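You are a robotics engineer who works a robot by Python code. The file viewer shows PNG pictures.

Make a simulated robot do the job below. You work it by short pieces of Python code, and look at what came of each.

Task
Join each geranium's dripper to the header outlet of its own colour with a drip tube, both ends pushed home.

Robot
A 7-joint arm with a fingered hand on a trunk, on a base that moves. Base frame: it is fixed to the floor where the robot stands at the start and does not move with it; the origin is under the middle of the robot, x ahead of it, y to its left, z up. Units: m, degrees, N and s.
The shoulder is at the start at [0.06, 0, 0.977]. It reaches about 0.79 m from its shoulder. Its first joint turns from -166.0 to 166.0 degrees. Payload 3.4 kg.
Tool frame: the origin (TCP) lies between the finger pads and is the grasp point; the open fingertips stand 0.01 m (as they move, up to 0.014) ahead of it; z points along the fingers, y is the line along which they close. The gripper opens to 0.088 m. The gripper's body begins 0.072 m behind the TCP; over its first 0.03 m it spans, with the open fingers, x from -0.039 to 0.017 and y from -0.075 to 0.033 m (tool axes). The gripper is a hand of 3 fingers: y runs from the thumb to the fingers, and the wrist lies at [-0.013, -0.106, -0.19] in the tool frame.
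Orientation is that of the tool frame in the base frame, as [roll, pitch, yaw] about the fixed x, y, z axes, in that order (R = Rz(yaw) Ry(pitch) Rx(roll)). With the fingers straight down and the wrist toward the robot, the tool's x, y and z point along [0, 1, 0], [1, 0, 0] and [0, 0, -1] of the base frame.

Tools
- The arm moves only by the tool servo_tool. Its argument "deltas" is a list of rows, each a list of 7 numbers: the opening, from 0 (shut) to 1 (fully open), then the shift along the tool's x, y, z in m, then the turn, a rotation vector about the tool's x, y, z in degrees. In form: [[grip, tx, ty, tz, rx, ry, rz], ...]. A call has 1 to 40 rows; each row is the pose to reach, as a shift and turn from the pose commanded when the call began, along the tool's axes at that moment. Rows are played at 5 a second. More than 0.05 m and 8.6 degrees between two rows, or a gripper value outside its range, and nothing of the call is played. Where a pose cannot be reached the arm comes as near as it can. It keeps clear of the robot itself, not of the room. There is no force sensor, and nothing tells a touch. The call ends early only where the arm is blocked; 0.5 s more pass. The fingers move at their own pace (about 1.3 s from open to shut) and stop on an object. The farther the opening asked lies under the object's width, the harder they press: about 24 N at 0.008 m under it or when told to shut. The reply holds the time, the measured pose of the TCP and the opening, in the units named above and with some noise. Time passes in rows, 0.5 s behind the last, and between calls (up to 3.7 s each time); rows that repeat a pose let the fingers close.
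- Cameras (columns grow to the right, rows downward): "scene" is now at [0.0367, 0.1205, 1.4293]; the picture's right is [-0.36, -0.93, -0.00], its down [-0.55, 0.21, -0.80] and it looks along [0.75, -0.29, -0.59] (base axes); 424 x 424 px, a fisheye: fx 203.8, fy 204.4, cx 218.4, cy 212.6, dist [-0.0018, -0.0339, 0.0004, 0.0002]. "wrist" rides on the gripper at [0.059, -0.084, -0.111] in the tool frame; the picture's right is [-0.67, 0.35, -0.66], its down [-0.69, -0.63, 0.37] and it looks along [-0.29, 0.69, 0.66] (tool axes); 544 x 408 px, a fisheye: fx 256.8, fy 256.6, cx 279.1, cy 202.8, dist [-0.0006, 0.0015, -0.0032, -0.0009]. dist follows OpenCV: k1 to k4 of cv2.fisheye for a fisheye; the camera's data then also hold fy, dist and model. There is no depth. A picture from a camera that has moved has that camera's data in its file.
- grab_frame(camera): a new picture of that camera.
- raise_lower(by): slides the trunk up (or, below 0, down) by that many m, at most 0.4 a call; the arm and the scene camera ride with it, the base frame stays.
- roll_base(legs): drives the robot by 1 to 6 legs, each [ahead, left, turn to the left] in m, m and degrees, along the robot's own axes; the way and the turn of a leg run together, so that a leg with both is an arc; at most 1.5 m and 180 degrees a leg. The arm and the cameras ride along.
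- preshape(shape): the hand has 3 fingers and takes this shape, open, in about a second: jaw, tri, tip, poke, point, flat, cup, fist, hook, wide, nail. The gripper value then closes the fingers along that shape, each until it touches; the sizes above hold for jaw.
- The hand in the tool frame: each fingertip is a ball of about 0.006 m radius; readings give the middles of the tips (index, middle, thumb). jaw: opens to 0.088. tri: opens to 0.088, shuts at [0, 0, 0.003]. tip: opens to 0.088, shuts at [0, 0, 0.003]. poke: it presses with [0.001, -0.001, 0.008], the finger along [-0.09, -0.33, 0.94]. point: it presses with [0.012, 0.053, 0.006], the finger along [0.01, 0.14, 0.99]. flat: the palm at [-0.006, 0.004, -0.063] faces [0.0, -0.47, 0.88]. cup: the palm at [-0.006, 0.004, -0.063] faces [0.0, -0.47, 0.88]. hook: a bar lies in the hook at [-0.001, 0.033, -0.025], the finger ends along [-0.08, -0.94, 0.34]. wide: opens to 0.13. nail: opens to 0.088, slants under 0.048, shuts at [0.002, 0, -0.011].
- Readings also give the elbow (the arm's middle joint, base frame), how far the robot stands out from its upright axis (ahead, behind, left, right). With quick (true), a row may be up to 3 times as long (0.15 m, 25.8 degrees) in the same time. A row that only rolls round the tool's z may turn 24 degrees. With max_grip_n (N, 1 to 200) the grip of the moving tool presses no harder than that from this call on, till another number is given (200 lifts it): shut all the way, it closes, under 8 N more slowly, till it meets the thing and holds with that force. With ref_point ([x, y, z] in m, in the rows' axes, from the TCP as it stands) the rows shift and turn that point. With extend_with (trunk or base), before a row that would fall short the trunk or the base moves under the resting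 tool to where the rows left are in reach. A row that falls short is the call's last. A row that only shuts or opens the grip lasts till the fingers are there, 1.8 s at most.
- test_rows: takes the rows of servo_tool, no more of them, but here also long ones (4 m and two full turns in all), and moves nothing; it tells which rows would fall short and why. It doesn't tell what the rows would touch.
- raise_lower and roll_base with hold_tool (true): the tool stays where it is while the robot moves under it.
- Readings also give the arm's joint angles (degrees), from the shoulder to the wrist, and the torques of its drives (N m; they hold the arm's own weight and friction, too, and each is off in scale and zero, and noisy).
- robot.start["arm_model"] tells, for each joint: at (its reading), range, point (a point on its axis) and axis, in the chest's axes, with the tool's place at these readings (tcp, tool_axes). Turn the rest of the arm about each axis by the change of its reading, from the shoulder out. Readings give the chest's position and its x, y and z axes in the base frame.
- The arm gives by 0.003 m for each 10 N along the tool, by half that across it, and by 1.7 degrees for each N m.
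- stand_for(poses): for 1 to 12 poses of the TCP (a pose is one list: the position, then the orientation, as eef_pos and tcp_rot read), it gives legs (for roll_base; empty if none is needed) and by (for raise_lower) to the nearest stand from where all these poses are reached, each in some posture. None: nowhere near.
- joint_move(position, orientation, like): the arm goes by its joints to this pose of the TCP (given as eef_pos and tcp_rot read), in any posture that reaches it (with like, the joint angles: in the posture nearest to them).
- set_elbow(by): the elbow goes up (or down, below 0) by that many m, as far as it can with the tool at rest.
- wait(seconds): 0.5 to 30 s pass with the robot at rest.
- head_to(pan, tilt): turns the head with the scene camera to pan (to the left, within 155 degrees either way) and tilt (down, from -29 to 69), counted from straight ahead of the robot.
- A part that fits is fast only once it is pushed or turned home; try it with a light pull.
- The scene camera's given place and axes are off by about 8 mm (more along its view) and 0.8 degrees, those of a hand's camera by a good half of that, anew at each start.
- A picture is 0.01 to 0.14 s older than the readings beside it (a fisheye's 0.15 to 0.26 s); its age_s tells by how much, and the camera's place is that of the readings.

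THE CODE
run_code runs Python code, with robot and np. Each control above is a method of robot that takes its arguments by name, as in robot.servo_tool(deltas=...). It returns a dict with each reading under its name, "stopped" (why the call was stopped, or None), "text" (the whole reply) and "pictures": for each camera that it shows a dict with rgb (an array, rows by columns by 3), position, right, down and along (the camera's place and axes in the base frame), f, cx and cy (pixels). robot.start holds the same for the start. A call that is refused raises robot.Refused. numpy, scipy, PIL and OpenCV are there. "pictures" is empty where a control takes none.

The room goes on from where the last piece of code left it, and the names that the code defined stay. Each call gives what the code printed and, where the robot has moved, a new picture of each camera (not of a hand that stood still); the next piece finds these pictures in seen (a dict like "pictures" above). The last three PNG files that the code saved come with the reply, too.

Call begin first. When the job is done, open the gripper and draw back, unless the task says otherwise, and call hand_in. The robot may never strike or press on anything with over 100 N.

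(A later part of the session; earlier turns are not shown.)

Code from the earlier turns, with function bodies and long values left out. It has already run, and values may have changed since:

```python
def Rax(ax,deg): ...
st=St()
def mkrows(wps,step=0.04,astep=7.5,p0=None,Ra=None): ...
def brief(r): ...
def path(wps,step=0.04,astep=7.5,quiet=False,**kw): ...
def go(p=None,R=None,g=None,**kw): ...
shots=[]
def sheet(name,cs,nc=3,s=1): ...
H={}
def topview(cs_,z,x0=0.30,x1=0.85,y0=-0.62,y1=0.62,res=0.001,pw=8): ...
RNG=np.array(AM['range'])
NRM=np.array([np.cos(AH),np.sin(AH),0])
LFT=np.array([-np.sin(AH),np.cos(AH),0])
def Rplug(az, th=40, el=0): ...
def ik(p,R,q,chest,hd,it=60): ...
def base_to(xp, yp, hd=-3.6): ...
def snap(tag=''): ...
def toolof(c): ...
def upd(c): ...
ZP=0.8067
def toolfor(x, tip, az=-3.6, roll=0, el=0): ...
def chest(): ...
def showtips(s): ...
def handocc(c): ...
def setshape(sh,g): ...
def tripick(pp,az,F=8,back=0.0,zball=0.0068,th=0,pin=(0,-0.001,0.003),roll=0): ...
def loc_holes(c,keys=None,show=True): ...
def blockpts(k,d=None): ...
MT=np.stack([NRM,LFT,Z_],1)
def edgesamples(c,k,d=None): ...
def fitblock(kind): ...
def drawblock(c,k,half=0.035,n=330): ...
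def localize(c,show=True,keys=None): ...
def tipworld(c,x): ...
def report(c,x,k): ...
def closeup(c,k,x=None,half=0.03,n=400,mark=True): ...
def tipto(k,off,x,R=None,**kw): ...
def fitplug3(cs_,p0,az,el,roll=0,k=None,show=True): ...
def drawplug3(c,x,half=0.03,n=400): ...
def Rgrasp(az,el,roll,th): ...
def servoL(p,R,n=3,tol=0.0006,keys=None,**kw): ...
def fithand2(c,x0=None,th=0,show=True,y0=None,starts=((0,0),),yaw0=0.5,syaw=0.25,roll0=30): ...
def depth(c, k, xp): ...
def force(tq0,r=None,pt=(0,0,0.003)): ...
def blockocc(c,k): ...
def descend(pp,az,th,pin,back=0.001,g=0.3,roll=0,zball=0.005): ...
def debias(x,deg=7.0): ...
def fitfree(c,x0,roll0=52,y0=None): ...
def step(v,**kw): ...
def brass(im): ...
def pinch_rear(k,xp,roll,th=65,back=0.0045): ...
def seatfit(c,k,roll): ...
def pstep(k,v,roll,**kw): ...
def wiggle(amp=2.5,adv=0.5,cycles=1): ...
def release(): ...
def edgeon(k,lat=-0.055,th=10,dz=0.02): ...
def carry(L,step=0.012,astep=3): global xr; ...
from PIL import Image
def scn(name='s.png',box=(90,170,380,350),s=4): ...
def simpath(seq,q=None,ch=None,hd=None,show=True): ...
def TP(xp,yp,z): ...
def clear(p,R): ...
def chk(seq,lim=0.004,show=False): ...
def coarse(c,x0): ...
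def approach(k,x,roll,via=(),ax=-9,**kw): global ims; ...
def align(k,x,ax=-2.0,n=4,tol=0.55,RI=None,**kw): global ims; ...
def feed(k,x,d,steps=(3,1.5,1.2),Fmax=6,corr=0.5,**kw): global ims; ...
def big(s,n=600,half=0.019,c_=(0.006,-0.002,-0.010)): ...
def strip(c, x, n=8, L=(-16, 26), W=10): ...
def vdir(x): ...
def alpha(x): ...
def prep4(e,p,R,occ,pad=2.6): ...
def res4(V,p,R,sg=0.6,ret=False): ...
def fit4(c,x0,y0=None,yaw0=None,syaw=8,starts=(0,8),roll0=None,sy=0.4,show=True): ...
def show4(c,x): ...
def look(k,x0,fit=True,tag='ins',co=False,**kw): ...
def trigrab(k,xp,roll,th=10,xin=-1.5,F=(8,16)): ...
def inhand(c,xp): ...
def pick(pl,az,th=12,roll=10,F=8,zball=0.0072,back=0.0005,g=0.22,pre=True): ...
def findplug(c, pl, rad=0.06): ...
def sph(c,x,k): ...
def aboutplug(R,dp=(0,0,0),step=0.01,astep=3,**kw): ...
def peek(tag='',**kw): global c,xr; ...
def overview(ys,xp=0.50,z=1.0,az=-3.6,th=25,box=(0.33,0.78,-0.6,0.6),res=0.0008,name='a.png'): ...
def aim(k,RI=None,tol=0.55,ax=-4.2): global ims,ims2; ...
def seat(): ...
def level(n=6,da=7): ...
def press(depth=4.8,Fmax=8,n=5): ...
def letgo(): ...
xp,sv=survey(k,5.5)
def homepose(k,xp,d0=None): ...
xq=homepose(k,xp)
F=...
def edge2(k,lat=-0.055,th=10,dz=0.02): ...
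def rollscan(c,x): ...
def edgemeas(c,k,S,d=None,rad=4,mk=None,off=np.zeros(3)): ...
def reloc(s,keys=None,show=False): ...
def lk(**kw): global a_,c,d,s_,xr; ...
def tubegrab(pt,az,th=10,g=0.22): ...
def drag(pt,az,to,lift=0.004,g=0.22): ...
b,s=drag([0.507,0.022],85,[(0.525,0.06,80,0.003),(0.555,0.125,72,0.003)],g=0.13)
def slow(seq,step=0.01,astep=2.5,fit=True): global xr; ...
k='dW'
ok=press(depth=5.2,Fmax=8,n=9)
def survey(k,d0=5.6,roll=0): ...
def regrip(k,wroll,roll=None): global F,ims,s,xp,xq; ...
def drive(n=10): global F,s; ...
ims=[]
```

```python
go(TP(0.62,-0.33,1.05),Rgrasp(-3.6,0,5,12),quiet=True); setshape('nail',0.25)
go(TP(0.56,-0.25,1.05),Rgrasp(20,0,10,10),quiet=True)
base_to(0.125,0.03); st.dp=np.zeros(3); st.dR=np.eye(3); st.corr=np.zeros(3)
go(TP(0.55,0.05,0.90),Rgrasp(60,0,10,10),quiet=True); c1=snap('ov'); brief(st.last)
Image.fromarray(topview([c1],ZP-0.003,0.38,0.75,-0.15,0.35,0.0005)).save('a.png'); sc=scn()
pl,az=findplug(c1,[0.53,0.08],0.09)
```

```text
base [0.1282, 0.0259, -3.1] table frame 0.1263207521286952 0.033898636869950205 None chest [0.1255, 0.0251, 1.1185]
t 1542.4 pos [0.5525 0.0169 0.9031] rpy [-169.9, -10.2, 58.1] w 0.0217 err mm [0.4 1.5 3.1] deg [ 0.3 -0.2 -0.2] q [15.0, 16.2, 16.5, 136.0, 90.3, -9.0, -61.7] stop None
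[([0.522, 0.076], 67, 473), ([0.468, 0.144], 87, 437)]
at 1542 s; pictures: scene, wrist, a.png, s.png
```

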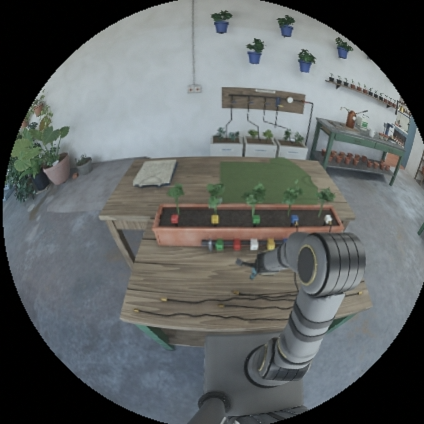

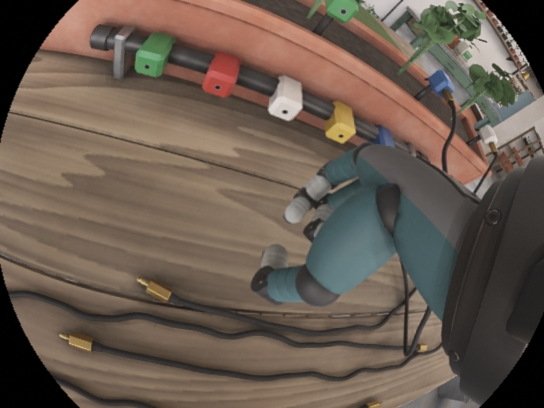

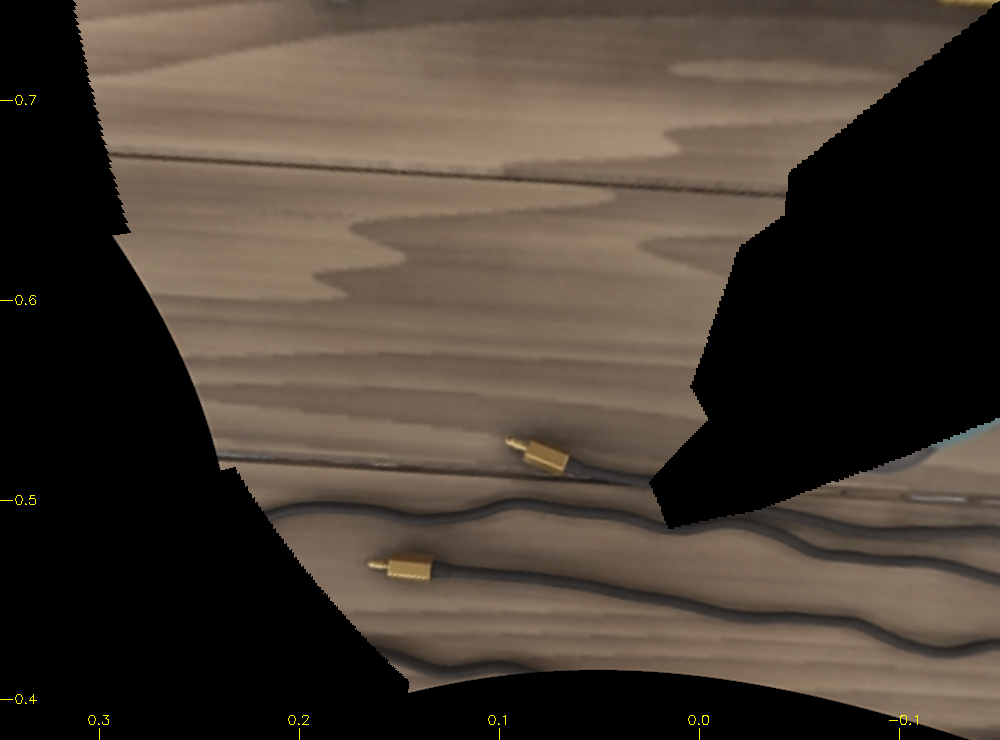

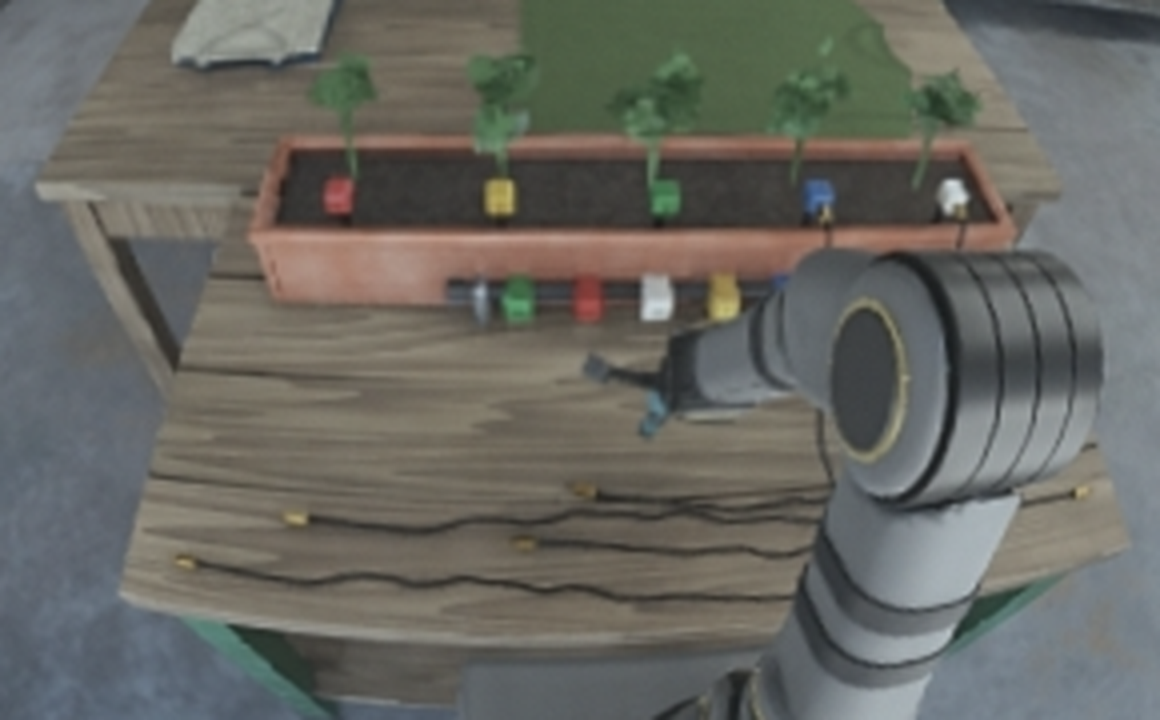

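```python
def evalbase(seq,xp_,yp_,q0,z=None):
    ch=TP(xp_,yp_,chest()[0][2] if z is None else z); q=np.array(q0,float)
    q,e=ik(np.array(seq[0][0],float),seq[0][1],q,ch,-3.4,80)
    mg=99; m6=99; em=e; pa,Ra=seq[0]; qs=[q]
    for pb,Rb in seq[1:]:
        for pp_,RR_,_ in mkrows([(np.array(pb,float),Rb,1)],0.06,12,np.array(pa,float),Ra):
            q,e=ik(pp_,RR_,q,ch,-3.4,30); mg=min(mg,np.min(np.minimum(q-RNG[:,0],RNG[:,1]-q))); m6=min(m6,abs(q[5])); em=max(em,e)
        pa,Ra=pb,Rb; qs.append(q)
    return round(mg),round(m6),round(em*1e3,1),qs
def plan(seq,xs,ys,q0=(10,45,25,95,115,-55,-40)):
    for xp_ in xs:
        for yp_ in ys:
            o=evalbase(seq,xp_,yp_,q0); print(xp_,yp_,o[:3],'j4',[round(q[3]) for q in o[3]],'j6',[round(q[5]) for q in o[3]])
def endseq(k,roll=30):
    p,R=toolfor(np.array([2.5,-1.8,-7,5,0,0]),H[k]+0.005*NRM,roll=10 if k[0]=='o' else 0)
    return [(p,R),(H[k]-0.05*NRM+[0,0,0.035],Rgrasp(-3.6,0,0,20)),(H[k]-0.012*NRM,Rgrasp(-3.6,0,roll,65))]
seq=[(pl+[0,0,0.05],Rgrasp(az,0,0,12)),(pl-[0,0,0.01],Rgrasp(az,0,10,12)),(TP(0.62,0.07,0.83),Rgrasp(25,0,10,12))]+endseq('oW')
plan(seq,(0.05,0.09),(-0.12,-0.04,0.04))
```

```text
0.05 -0.12 (0, 30, np.float64(772.7)) j4 [115, 107, 75, 2, 2, 2] j6 [-38, -30, -54, -88, -112, -114]
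0.05 -0.04 (15, 24, np.float64(3.2)) j4 [125, 116, 87, 17, 69, 88] j6 [-32, -24, -43, -81, -64, -30]
0.05 0.04 (26, 14, np.float64(0.1)) j4 [131, 121, 93, 34, 77, 92] j6 [-28, -19, -32, -70, -53, -24]
0.09 -0.12 (32, 32, np.float64(0.1)) j4 [123, 115, 88, 35, 70, 90] j6 [-41, -32, -52, -80, -73, -43]
0.09 -0.04 (23, 27, np.float64(0.1)) j4 [133, 124, 99, 54, 83, 99] j6 [-35, -28, -41, -70, -61, -36]
0.09 0.04 (17, 20, np.float64(0.1)) j4 [140, 130, 105, 61, 91, 103] j6 [-32, -24, -29, -61, -50, -33]
at 1542 s; pictures: none, as the robot has not moved
```

```python
go(TP(0.60,0.15,0.93),Rgrasp(50,0,10,10),quiet=True)
base_to(0.10,-0.06); st.dp=np.zeros(3); st.dR=np.eye(3); brief(st.last)
xr,azp=pick(pl,az,th=12,back=0.001,zball=0.0066,g=0.2)
c=shots[-1]; st.roll0=rollscan(c,xr); xr[5]=st.roll0; xr=fit4(c,xr,yaw0=0,syaw=4); brief(st.last)
```

```text
base [0.0939, -0.0677, -3.0] table frame 0.09796562797154922 -0.06167037973079145 None chest [0.0954, -0.0657, 1.1188]
t 1544.7 pos [0.5775 0.0229 0.9323] rpy [-169.7, -9.7, 48.4] w 0.0217 err mm [0. 0. 0.] deg [0. 0. 0.] q [5.2, 24.0, 27.9, 118.4, 117.3, -31.9, -67.9] stop None
plug [521.4  76.3 806.7  66.8]
  servo err [ 0.  -0.2  1. ] [-0.35 -0.08  0.31] read [-0.8 -0.1  0.6]
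  servo err [-0.8 -0.7 -0.7] [ 0.06 -0.11 -0.24] read [ 0.3  0.3 -2.3]
down w 0.018 tool [[2.2, 14.8, -10.7], [-6.4, -2.2, -39.6], [2.5, -14.2, -10.4]] wz [4.9, 33.9, 9.7]
   lag [ 1.7 -0.5  1.6] F [-0.6  1.1 -2.3]
grip w 0.009 tool [[3.0, 8.7, -10.9], [-7.1, -2.2, -46.8], [1.5, -12.3, -12.0]] wz [5.9, 40.4, 10.4]
lift w 0.008 tool [[2.3, 9.2, -9.4], [-7.6, -2.9, -45.8], [1.5, -12.3, -12.0]] wz [9.1, 44.2, 15.2]
lift w 0.0088 tool [[3.1, 9.1, -10.9], [-7.6, -2.9, -45.8], [1.5, -12.3, -12.0]] wz [29.8, 63.3, 34.3]
  624 lift c [ 3.2 -1.5 -8. ] pitch,yaw,roll [ 9.1 -6.1 51.5] alpha 18.5 cost 74.9
rollscan [ 75.3  96.5 110.5 108.6  90.7  71.7]
  624 lift c [ 3.1 -1.6 -8. ] pitch,yaw,roll [ 9.2 -6.  52.3] alpha 18.4 cost 72.3
t 1556.4 pos [0.5204 0.076  0.8212] rpy [-169.5, -11.7, 64.9] w 0.0088 err mm [0.1 0.7 2.4] deg [-0.  -0.   0.1] q [-8.4, 38.7, 18.9, 126.2, 62.5, -24.2, -20.2] stop None
at 1556 s; pictures: scene, wrist, a.png
```

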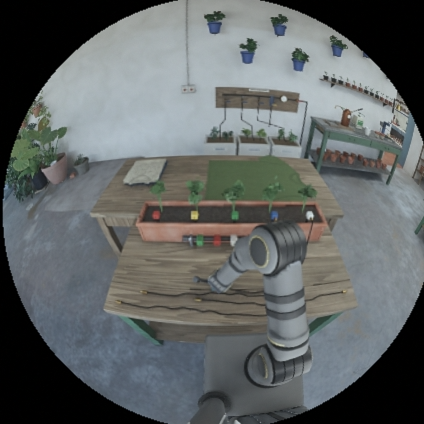

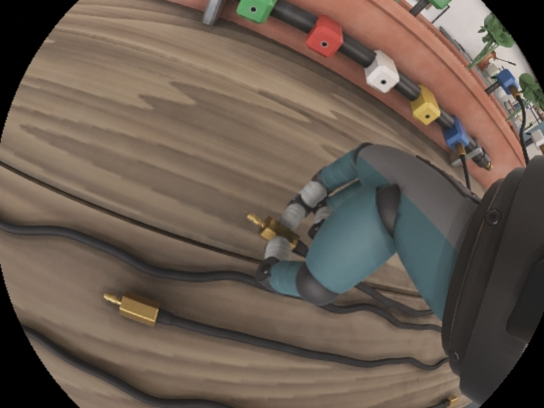

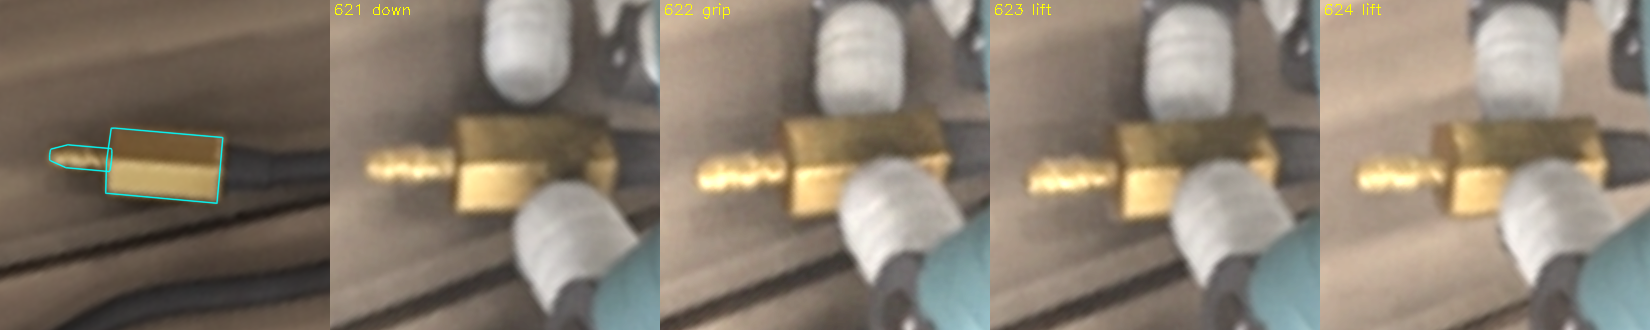

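```python
ims=[]; k='oW'; st.yaw0=0; st.tq0=None
slow([(TP(0.585,0.105,0.83),Rgrasp(38,0,10,12)),(TP(0.64,0.065,0.838),Rgrasp(12,0,10,10)),(TP(0.675,0.022,0.84),Rgrasp(-3.6,0,10,8))])
sheet('b.png',ims,5); ims=[];ims2=[]; st.roll0=xr[5]
ok=aim(k,tol=0.6) and seat(); print(ok)
sheet('a.png',ims,4); sheet('c.png',ims2[-2:],2)
```

```text
625 carry c [ 3.4 -1.6 -8.1] pitch,yaw,roll [ 6.6 -6.4 52. ] alpha 20.5 cost 91.8
    w 0.0088 az,el [47.  6.]
  626 carry c [ 3.7 -1.8 -7.8] pitch,yaw,roll [ 5.3 -6.7 53.4] alpha 21.6 cost 87.2
    w 0.0084 az,el [21.  6.]
  627 carry c [ 3.5 -1.7 -7.3] pitch,yaw,roll [ 5.6 -4.3 62.2] alpha 19.9 cost 84.5
    w 0.0084 az,el [4. 3.]
  628 ins c [ 3.5 -1.7 -7.3] pitch,yaw,roll [ 5.7 -4.2 62.1] alpha 19.8 cost 84.0
 tip-hole (ax,left,up) [-18.1   2.1   1.2] plug az,el [3.7 3.2]
   sphere [-20.1   2.    1. ] w 0.0084 F [ 0.2 -0.1 -0.5]
  629 ins c [ 3.5 -1.7 -7.4] pitch,yaw,roll [ 5.  -4.4 60.2] alpha 20.5 cost 89.1
 tip-hole (ax,left,up) [-8.   0.6  1. ] plug az,el [3.8 3.9]
   sphere [-10.    0.5   0.8] w 0.0084 F [-0.  -0.1  0.5]
  630 ins c [ 3.5 -1.5 -7.2] pitch,yaw,roll [ 4.2 -4.6 60.3] alpha 21.2 cost 80.5
 tip-hole (ax,left,up) [-1.5 -0.1 -0.2] plug az,el [3.8 4.7]
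   sphere [-3.5 -0.2 -0.4] w 0.0084 F [ 0.1 -0.   0.5]
  631 ins c [ 3.5 -1.6 -7.3] pitch,yaw,roll [ 4.4 -4.4 60.4] alpha 20.9 cost 74.4
 tip-hole (ax,left,up) [-0.3 -0.5 -0.8] plug az,el [3.7 4.5]
   sphere [-2.3 -0.6 -0.9] w 0.0084 F [-0.   0.  -0.2]
  632 ins c [ 3.3 -1.6 -7.3] pitch,yaw,roll [ 5.1 -2.9 61.1] alpha 19.5 cost 73.1
 tip-hole (ax,left,up) [ 1.4 -0.2 -0.4] plug az,el [2.4 3.5]
   sphere [-0.6 -0.3 -0.5] w 0.0084 F [1.2 0.3 0.4]
True
at 1571 s; pictures: scene, wrist, b.png, a.png, c.png
```

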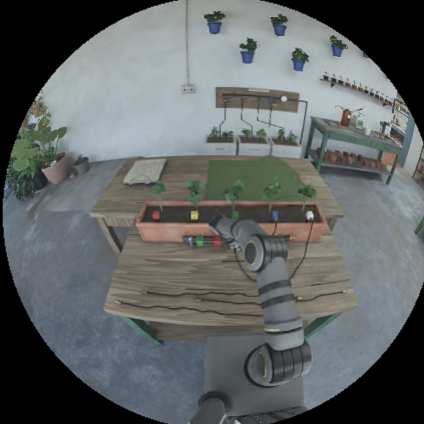

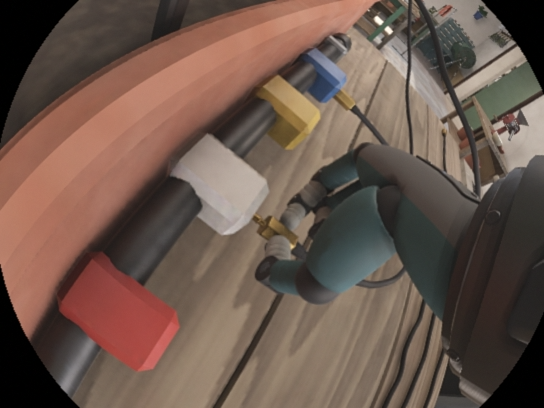

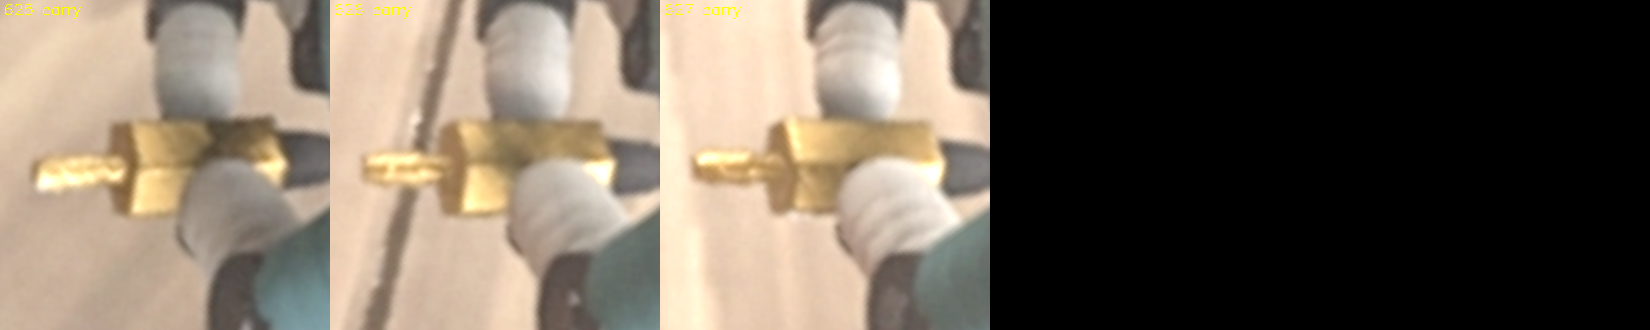

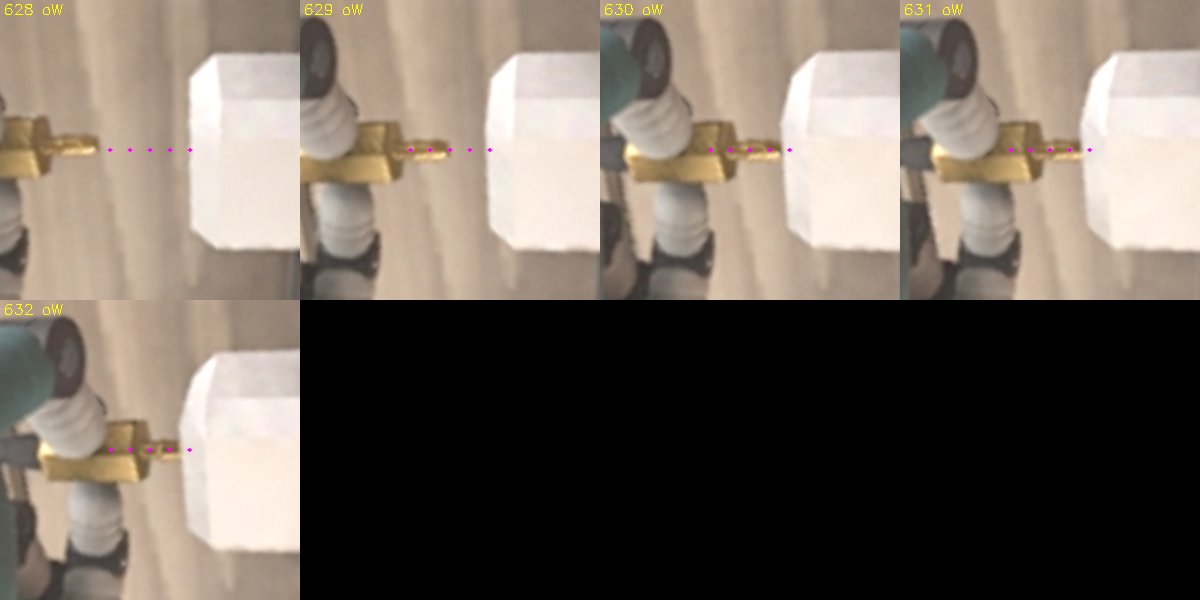

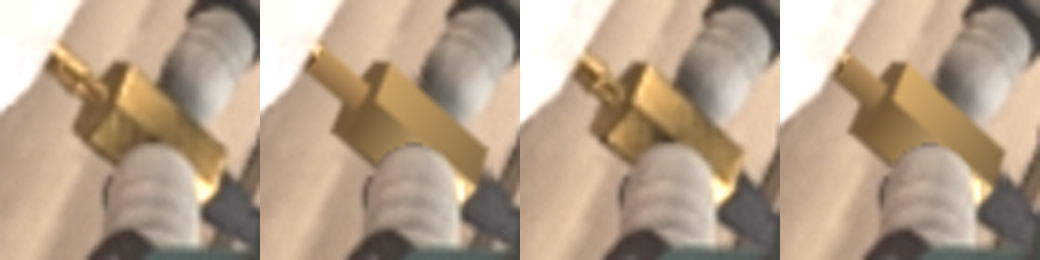

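```python
ims=[];ims2=[]; st.Fg=8
ok=press(depth=5.1,Fmax=8,n=9); print(ok); assert ok
ims=ims[-2:]; letgo(); regrip(k,10.0)
sheet('a.png',ims,6); brief(st.last)
```

```text
633 ins c [ 2.9 -1.7 -7.4] pitch,yaw,roll [ 6.1 -3.6 61. ] alpha 19.3 cost 69.4
 tip-hole (ax,left,up) [ 1.7 -0.1 -0.4] plug az,el [3.2 2.7]
   sphere [-0.3 -0.2 -0.5] w 0.0084 F [1.8 0.  0.3]
  634 ins c [ 1.  -1.4 -6.6] pitch,yaw,roll [ 5.6 -2.  58.3] alpha 19.2 cost 61.9
 tip-hole (ax,left,up) [ 2.  -0.1 -0.6] plug az,el [1.5 3. ]
   sphere [ 0.  -0.1 -0.7] w 0.0072 F [ 1.1 -0.1 -0.5]
  635 ins c [ 0.5 -1.3 -7. ] pitch,yaw,roll [ 6.3 -1.9 59.3] alpha 18.9 cost 62.6
 tip-hole (ax,left,up) [ 2.4 -0.1 -0.4] plug az,el [1.5 2.2]
   sphere [ 0.4 -0.1 -0.5] w 0.0072 F [2.5 0.1 0.2]
  636 ins c [ 0.3 -1.3 -7.2] pitch,yaw,roll [ 7.3 -2.2 61.1] alpha 18.4 cost 65.4
 tip-hole (ax,left,up) [ 2.5  0.  -0.2] plug az,el [2.  1.3]
   sphere [ 0.5 -0.  -0.2] w 0.0076 F [ 2.7 -0.2  0.2]
  637 ins c [-0.1 -1.3 -7.6] pitch,yaw,roll [ 8.6 -1.4 60.1] alpha 17.0 cost 59.0
 tip-hole (ax,left,up) [2.9 0.2 0. ] plug az,el [ 1.4 -0.2]
   sphere [0.9 0.1 0.1] w 0.0075 F [4.  0.6 0.2]
  638 ins c [ 0.1 -1.6 -7.8] pitch,yaw,roll [ 8.8  0.6 58.2] alpha 15.6 cost 56.0
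 tip-hole (ax,left,up) [ 3.6 -0.1  0.1] plug az,el [-0.6 -0.6]
   sphere [ 1.6 -0.1  0.1] w 0.0069 F [ 5.7 -0.2 -0.2]
  639 ins c [-0.  -1.5 -7.7] pitch,yaw,roll [ 8.9  0.1 57.6] alpha 15.9 cost 55.3
 tip-hole (ax,left,up) [ 4.6 -0.1 -0.3] plug az,el [ 0.  -0.8]
   sphere [ 2.6 -0.1 -0.3] w 0.0069 F [ 4.9 -0.6 -0.5]
  640 ins c [-0.2 -1.5 -7.7] pitch,yaw,roll [ 7.3 -1.1 58.4] alpha 17.9 cost 54.2
 tip-hole (ax,left,up) [5.2 0.1 0. ] plug az,el [0.9 1.1]
   sphere [3.2 0.1 0. ] w 0.0069 F [ 7.  -0.3 -0.5]
True
plug [699.7 -23.  848.9  -5.5  -5.1  10.3]
  tip-hole [ 4.3 -1.3 -3.1] rel az -1.9
centre [-16.6  -0.6  -1.2]
clearance 33.7 index/header
  servo err [-0.4  0.2  0.2] [ 0.16 -0.02 -0.09]
  servo err [-0.1 -0.6  0.6] [ 0.21 -0.14 -0.02]
  servo err [ 0.5 -0.   0.2] [-0.3   0.41 -0.04]
grip w 0.0109 tool [[1.2, 10.5, 2.8], [-7.5, -2.0, -49.5], [-0.2, -9.7, 1.5]] wz [42.2, 61.5, 54.6]
grip w 0.01 tool [[1.2, 8.3, 1.5], [-7.4, -2.3, -50.6], [-0.2, -8.5, 1.5]] wz [44.2, 62.3, 54.0]
F [ 1.1  0.1 -0.3]
649 [2, 0, 0] depth,yaw [ 3.9 -1.5] moved [ 0.3 -0.2  0. ] F [ 3.8 -0.3 -0.7] [[1.2, 8.3, 1.5], [-0.2, -8.5, 1.5]]
650 [2, 0, 0] depth,yaw [ 4.  -1.7] moved [ 0.7 -0.4  0. ] F [ 6.  -0.4 -0.9] [[1.2, 8.3, 1.5], [-0.2, -8.5, 1.5]]
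651 [2, 0, 0] depth,yaw [ 4.  -1.4] moved [ 1.2 -0.5 -0.4] F [10.  -0.5 -3.1] [[1.2, 8.3, 1.5], [-0.8, -8.8, 2.0]]
652 [2, 0, 0] depth,yaw [ 3.8 -1.1] moved [ 1.6 -0.6 -0.4] F [12.2 -0.5 -2.3] [[1.2, 8.3, 1.5], [-0.8, -8.8, 2.0]]
653 [2, 0, 0] depth,yaw [ 3.9 -1.4] moved [ 2.1 -0.4 -0.3] F [16.4  0.7 -2.2] [[1.2, 8.3, 1.5], [-0.8, -8.8, 2.0]]
t 1605.6 pos [ 0.6958 -0.0232  0.849 ] rpy [-117.7, -43.8, -56.9] w 0.0101 err mm [-7.3  1.   2.9] deg [ 0.1  0.2 -0. ] q [-11.7, 54.0, 6.3, 103.8, 55.4, -36.7, 85.4] stop None
at 1606 s; pictures: scene, wrist, a.png
```

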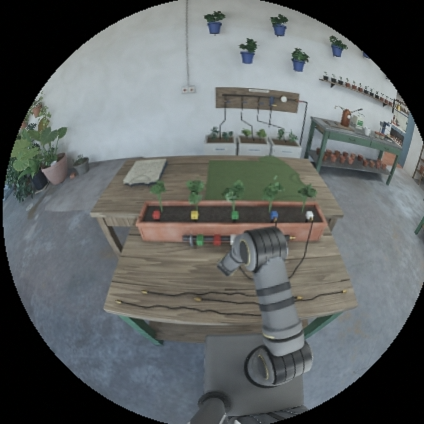

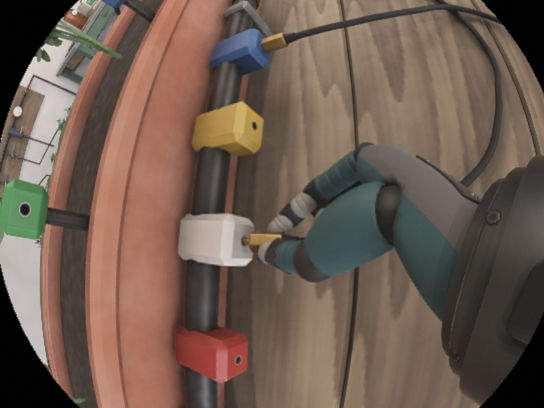

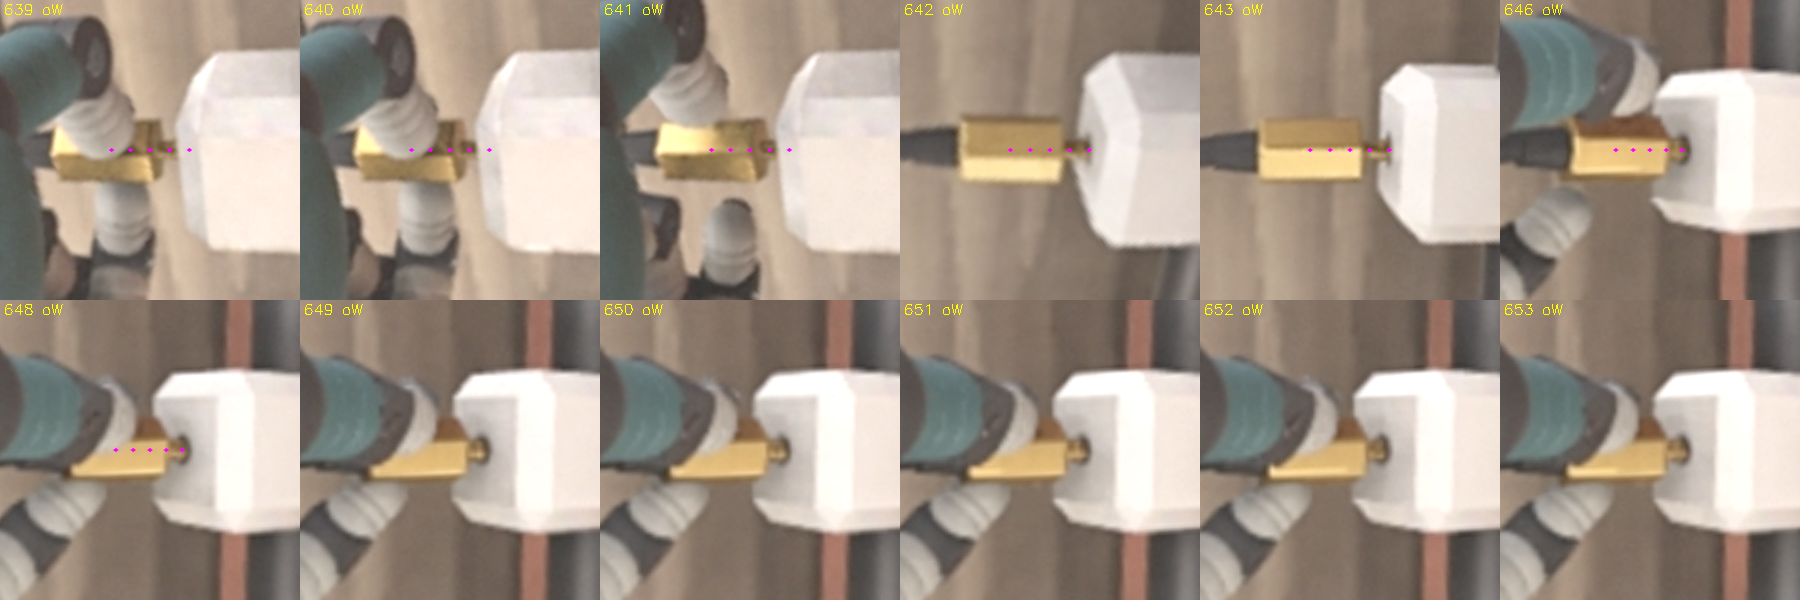

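```python
def finish():
    global ims
    ims=[]; ok=drive()
    if ok:
        release(); go(H[k]-0.06*NRM-0.02*LFT+[0,0,0.045],Rgrasp(-3.6,0,0,30),quiet=True)
        c,im=edge2(k); Image.fromarray(im).save('b.png')
    sheet('a.png',ims,5); print('done',ok)
finish()
```

```text
654 [0, 0, 0] depth,yaw [ 4.  -0.8] moved [ 2.2 -0.4 -0.5] F [14.7  0.2 -1.5] [[1.2, 8.3, 1.5], [0.0, -8.9, 0.0]]
655 [0, 0, 0] depth,yaw [ 4.4 -0.5] moved [ 3.5 -1.   0.3] F [15.5  0.2 -3.6] [[1.2, 8.3, 1.5], [-1.7, -8.9, 0.8]]
656 [0, 0, 0] depth,yaw [4.6 0.1] moved [ 3.9 -1.   0.6] F [15.3  0.7 -1.7] [[1.2, 8.3, 1.5], [-1.7, -8.9, 0.8]]
657 [0, 0, 0] depth,yaw [4.9 0.2] moved [ 4.4 -1.4  0.8] F [14.2  0.5 -1.4] [[1.5, 8.4, 1.5], [-3.9, -8.9, 0.4]]
658 [0, 0, 0] depth,yaw [5.  0.5] moved [ 5.6 -1.1  0.7] F [16.5  1.7 -3.9] [[1.5, 8.4, 1.5], [-4.3, -8.3, 0.9]]
659 [0, 0, 0] depth,yaw [5.3 0.6] moved [ 5.9 -1.3  0.5] F [15.3  0.3 -1.5] [[1.1, 7.6, 1.9], [-3.9, -8.7, 1.1]]
660 [0, 0, 0] depth,yaw [5.  0.1] moved [ 6.9 -1.3  0.4] F [16.1  2.1 -3.2] [[1.1, 7.6, 1.9], [-4.9, -8.6, 0.8]]
661 [0, 0, 0] depth,yaw [5.2 0.9] moved [ 7.  -1.2  0.2] F [16.3  1.7 -2.8] [[1.8, 8.4, 1.7], [-3.5, -9.4, 1.8]]
662 [0, 0, 0] depth,yaw [5.5 0.7] moved [ 7.  -1.3  0.5] F [15.7  0.6 -1.3] [[1.8, 8.4, 1.7], [-3.5, -9.4, 1.8]]
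663 [0, 0, 0] depth,yaw [5.5 0.6] moved [ 8.  -1.5  0.5] F [16.9  1.1 -4.6] [[1.4, 6.9, 2.9], [-4.7, -9.2, 0.2]]
done False
at 1639 s; pictures: scene, wrist, a.png
```

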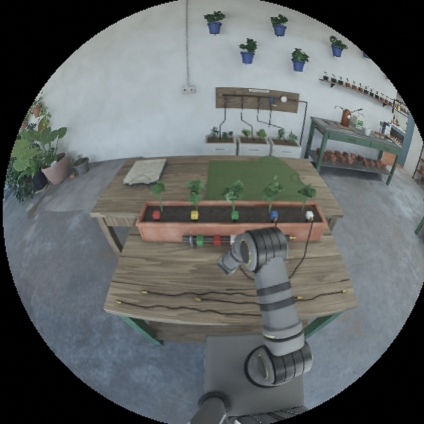

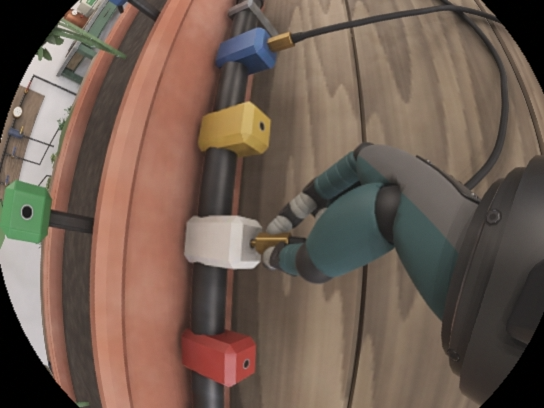

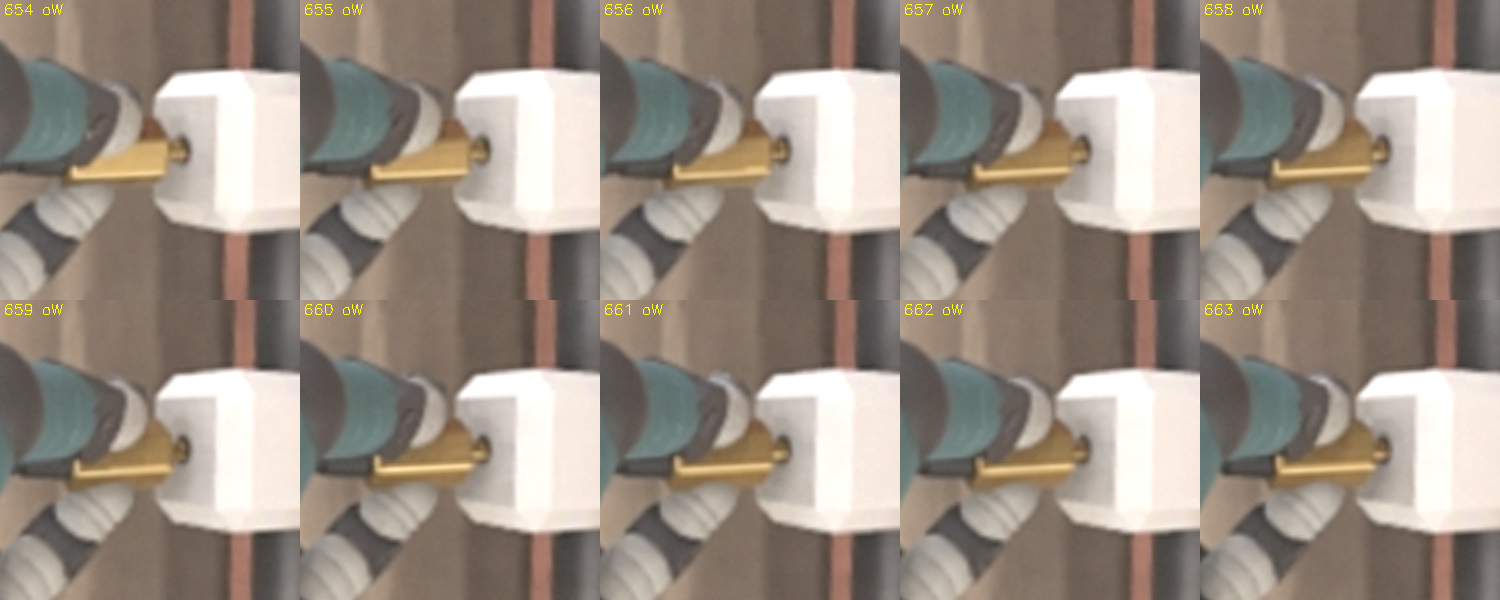

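```python
release(); go(H[k]-0.06*NRM+[0,0,0.045],Rgrasp(-3.6,0,10,30),quiet=True)
xp,sv=survey(k,5.5,-10)
sheet('a.png',[closeup(s_,k,n=450,mark=False) for s_ in sv]+[drawplug3(s_,xp,n=450) for s_ in sv],4)
```

```text
plug [701.5 -23.1 847.4  -4.    2.4  -1.8]
  tip-hole [ 6.1 -0.8 -1.8] rel az -0.4
at 1648 s; pictures: scene, wrist, a.png
```

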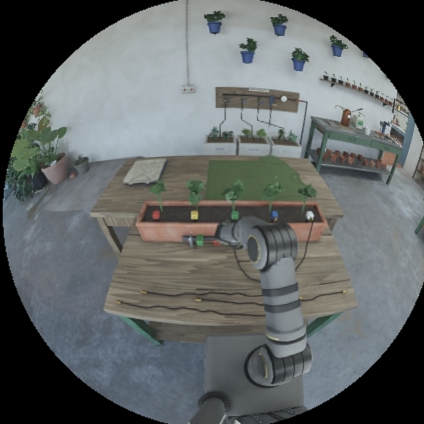

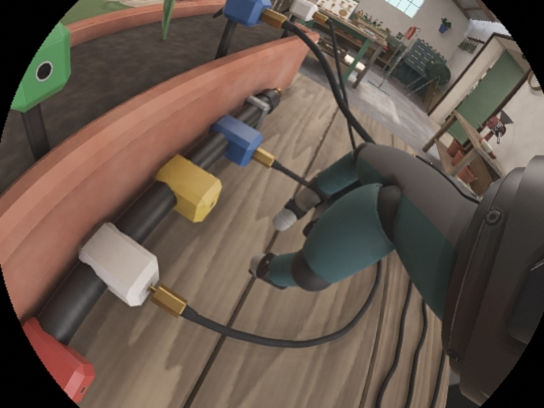

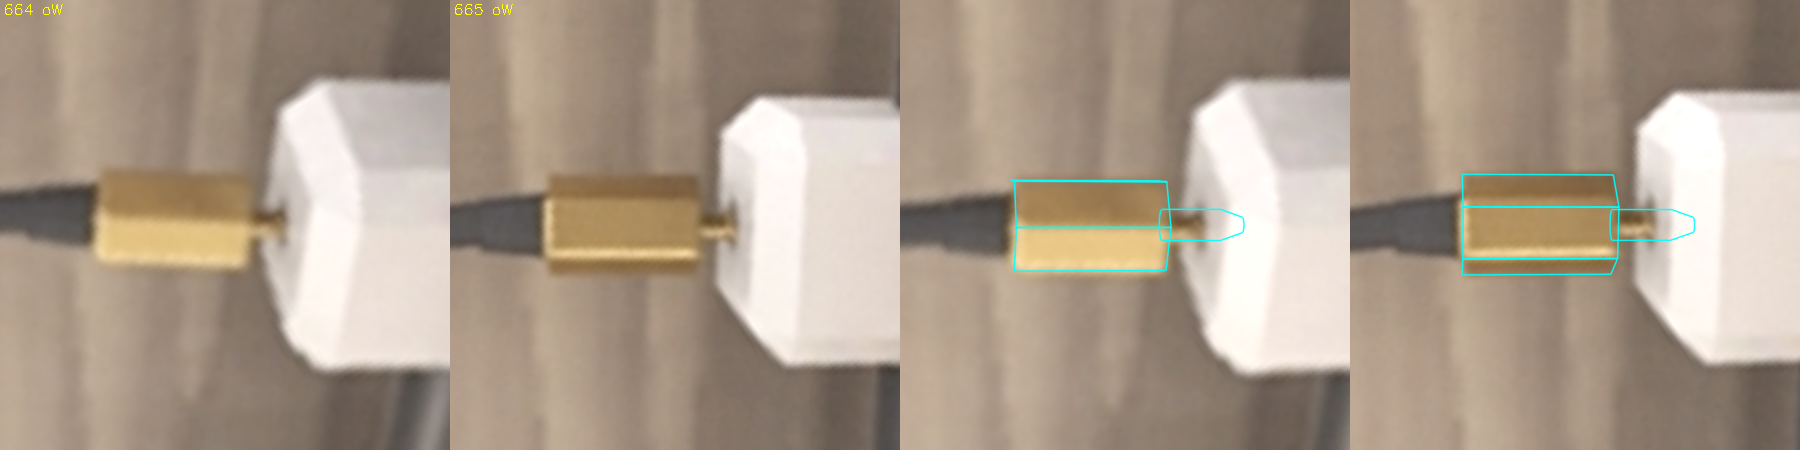

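```python
def nullside(F,gain=0.35): return [0,float(np.clip(-gain*F[1],-1,1)),float(np.clip(-gain*F[2],-1,1))]
def twist(deg=10,adv=0.0):
    p0,R0=st.p.copy(),st.R.copy(); ax=p0+R0@np.array([0.0003,-0.0007,0.0025]); W=[]
    for i,a in enumerate((deg,-deg,0)):
        Q=Rax(NRM,a); W+=[(ax+Q@(p0-ax)+NRM*adv*(i+1)/3e3,Q@R0,st.g)]*2
    path(W,astep=5,quiet=True)
def pushup(Ft=14.5):
    global F,s
    F=np.zeros(3)
    for i in range(8):
        v=nullside(F); v[0]=2.0 if F[0]<11 else 1.5; F,s=pstep(k,v,xq[5])
        if F[0]>Ft: break
def drive(n=8,Ft=17.0,tw=False):
    global F,s
    still=0; last=s[0]
    for i in range(n):
        v=nullside(F)
        if max(abs(v[1]),abs(v[2]))>0.3: step(v)
        adv=float(np.clip((Ft-F[0])*0.45,-0.5,1.8))
        if tw and i%2==1: twist(10,adv)
        else: wiggle(2.5 if s[0]<10.2 else 2.0,adv)
        F,s=pstep(k,[0,0,0],xq[5])
        still=still+1 if (s[0]>9.8 and s[0]-last<0.35 and F[0]>14.5) else 0; last=s[0]
        if still>=2: return True
        if (toolof(shots[-1])[0]-st.pa)@NRM*1e3-(s[0]-st.s0)>6.5: print('fingers crept'); return False
    return False
xq=homepose(k,xp); xq[2]=(H[k][2]-0.0010)*1e3; roll=28
go(H[k]-0.06*NRM+[0,0,0.05],Rgrasp(-3.6,0,roll/2,45),quiet=True)
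s0,a=pinch_rear(k,xq,roll,back=0.005); ims=[closeup(a,k,n=300)]; pushup(); st.s0=5.3
ok=drive(5,tw=True); print(ok)
sheet('a.png',ims,6)
```

```text
servo err [-0.4 -0.7  1.4] [ 0.05 -0.07 -0.15]
  servo err [ 0.3 -0.2 -0.9] [ 0.06  0.01 -0.11]
  servo err [-0.8  0.4 -0.3] [ 0.07  0.02 -0.11]
  servo err [-0.1  0.1 -0.4] [ 0.08  0.06 -0.12]
grip w 0.0115 tool [[0.8, 9.5, 3.0], [-7.2, -1.5, -48.6], [0.3, -10.6, 2.1]] wz [44.5, 62.6, 53.9]
grip w 0.0089 tool [[0.4, 7.8, 1.3], [-7.2, -1.5, -48.6], [0.3, -9.0, 1.8]] wz [45.4, 62.3, 53.1]
F [ 1.5 -0.5 -1.3]
672 [2.0, -0.0, -0.0] depth,yaw [ 5.4 -2.8] moved [0.5 0.1 0.1] F [ 5.5  0.7 -1.5] [[0.4, 7.8, 1.3], [0.3, -9.0, 1.8]]
673 [2.0, -0.2279400410713458, 0.5174204957777395] depth,yaw [ 5.5 -2.2] moved [1.  0.2 0.5] F [9.5 1.2 0.3] [[0.9, 8.1, 2.7], [0.0, -9.0, 2.3]]
674 [2.0, -0.4185274410175479, -0.11617415571998661] depth,yaw [ 5.7 -1.6] moved [ 1.3 -0.1  0.3] F [12.5 -0.  -0.9] [[0.9, 8.1, 2.7], [0.0, -9.0, 2.3]]
675 [1.5, 0.006194766666516046, 0.32175242064802817] depth,yaw [ 6.2 -1.7] moved [ 1.7 -0.   0.8] F [14.4  0.9 -0.2] [[0.9, 8.1, 2.7], [-1.2, -9.4, 2.4]]
676 [1.5, -0.3243811373879173, 0.07545190517866493] depth,yaw [ 6.3 -1.5] moved [ 2.2 -0.3  0.7] F [17.  -0.1 -1.8] [[0.9, 8.1, 2.7], [-1.2, -9.4, 2.4]]
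677 [0, 0, 0] depth,yaw [ 6.7 -1.3] moved [ 3.8 -1.1  1.1] F [12.9  0.4 -1.2] [[0.7, 7.9, 2.2], [-3.2, -10.0, 2.2]]
678 [0, 0, 0] depth,yaw [8.2 0.3] moved [ 5.5 -0.9  2. ] F [11.9 -0.6 -2. ] [[1.0, 7.5, 3.2], [-3.2, -10.0, 2.2]]
679 [0, 0, 0] depth,yaw [8.9 1.1] moved [ 7.1 -1.5  2.8] F [13.2  1.2 -1.1] [[1.0, 6.9, 3.3], [-4.8, -10.4, 0.9]]
680 [0, 0, 0] depth,yaw [9.5 4.6] moved [ 9.8 -3.3  3.3] F [11.1  3.4 -1.7] [[1.8, 6.0, 2.2], [-8.1, -8.8, 0.5]]
681 [0, 0, 0] depth,yaw [9.9 5.6] moved [10.9 -4.3  3.5] F [11.4  3.7 -1.3] [[1.7, 4.7, 1.7], [-9.6, -9.2, 0.5]]
Traceback (most recent call last):
  File "code185", line 30, in <module>
    ok=drive(5,tw=True); print(ok)
  File "code185", line 22, in drive
    F,s=pstep(k,[0,0,0],xq[5])
        ~~~~~^^^^^^^^^^^^^^^^^
  File "code92", line 24, in pstep
    ims.append(closeup(c,k,n=300,mark=False)); assert T_[0,1]-T_[2,1]>14,'pinch lost'
                                                      ^^^^^^^^^^^^^^^^^^
AssertionError: pinch lost
at 1683 s; pictures: scene, wrist
```

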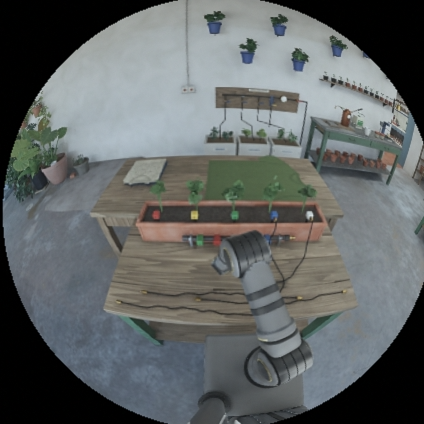

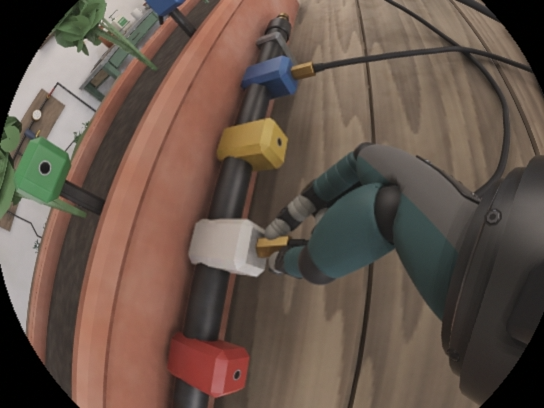

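```python
sheet('c.png',ims,6)
step([-4,0.8,-0.5]); go(g=0.3,max_grip_n=200,quiet=True); s_=snap('open'); showtips(s_)
upv=np.cross(st.R[:,1],NRM); upv*=np.sign(upv[2]); go(st.p+0.025*upv-0.012*NRM,step=0.01,quiet=True)
go(H[k]-0.06*NRM+[0,0,0.045],Rgrasp(-3.6,0,10,30),quiet=True)
xp,sv=survey(k,10,-10); c,im=edge2(k); Image.fromarray(im).save('b.png')
sheet('a.png',[closeup(s_,k,n=450,mark=False) for s_ in sv]+[drawplug3(s_,xp,n=450) for s_ in sv],4)
```

```text
open w 0.0277 tool [[0.4, 18.3, 3.4], [-8.5, -2.9, -38.6], [0.5, -19.7, 1.5]] wz [43.3, 61.8, 61.7]
plug [705.6 -24.3 848.1  -2.    2.8  14.6]
  tip-hole [10.3 -1.  -0.9] rel az 1.6
cam ax mm -0.3 dist 0.143
at 1693 s; pictures: scene, wrist, c.png, b.png, a.png
```

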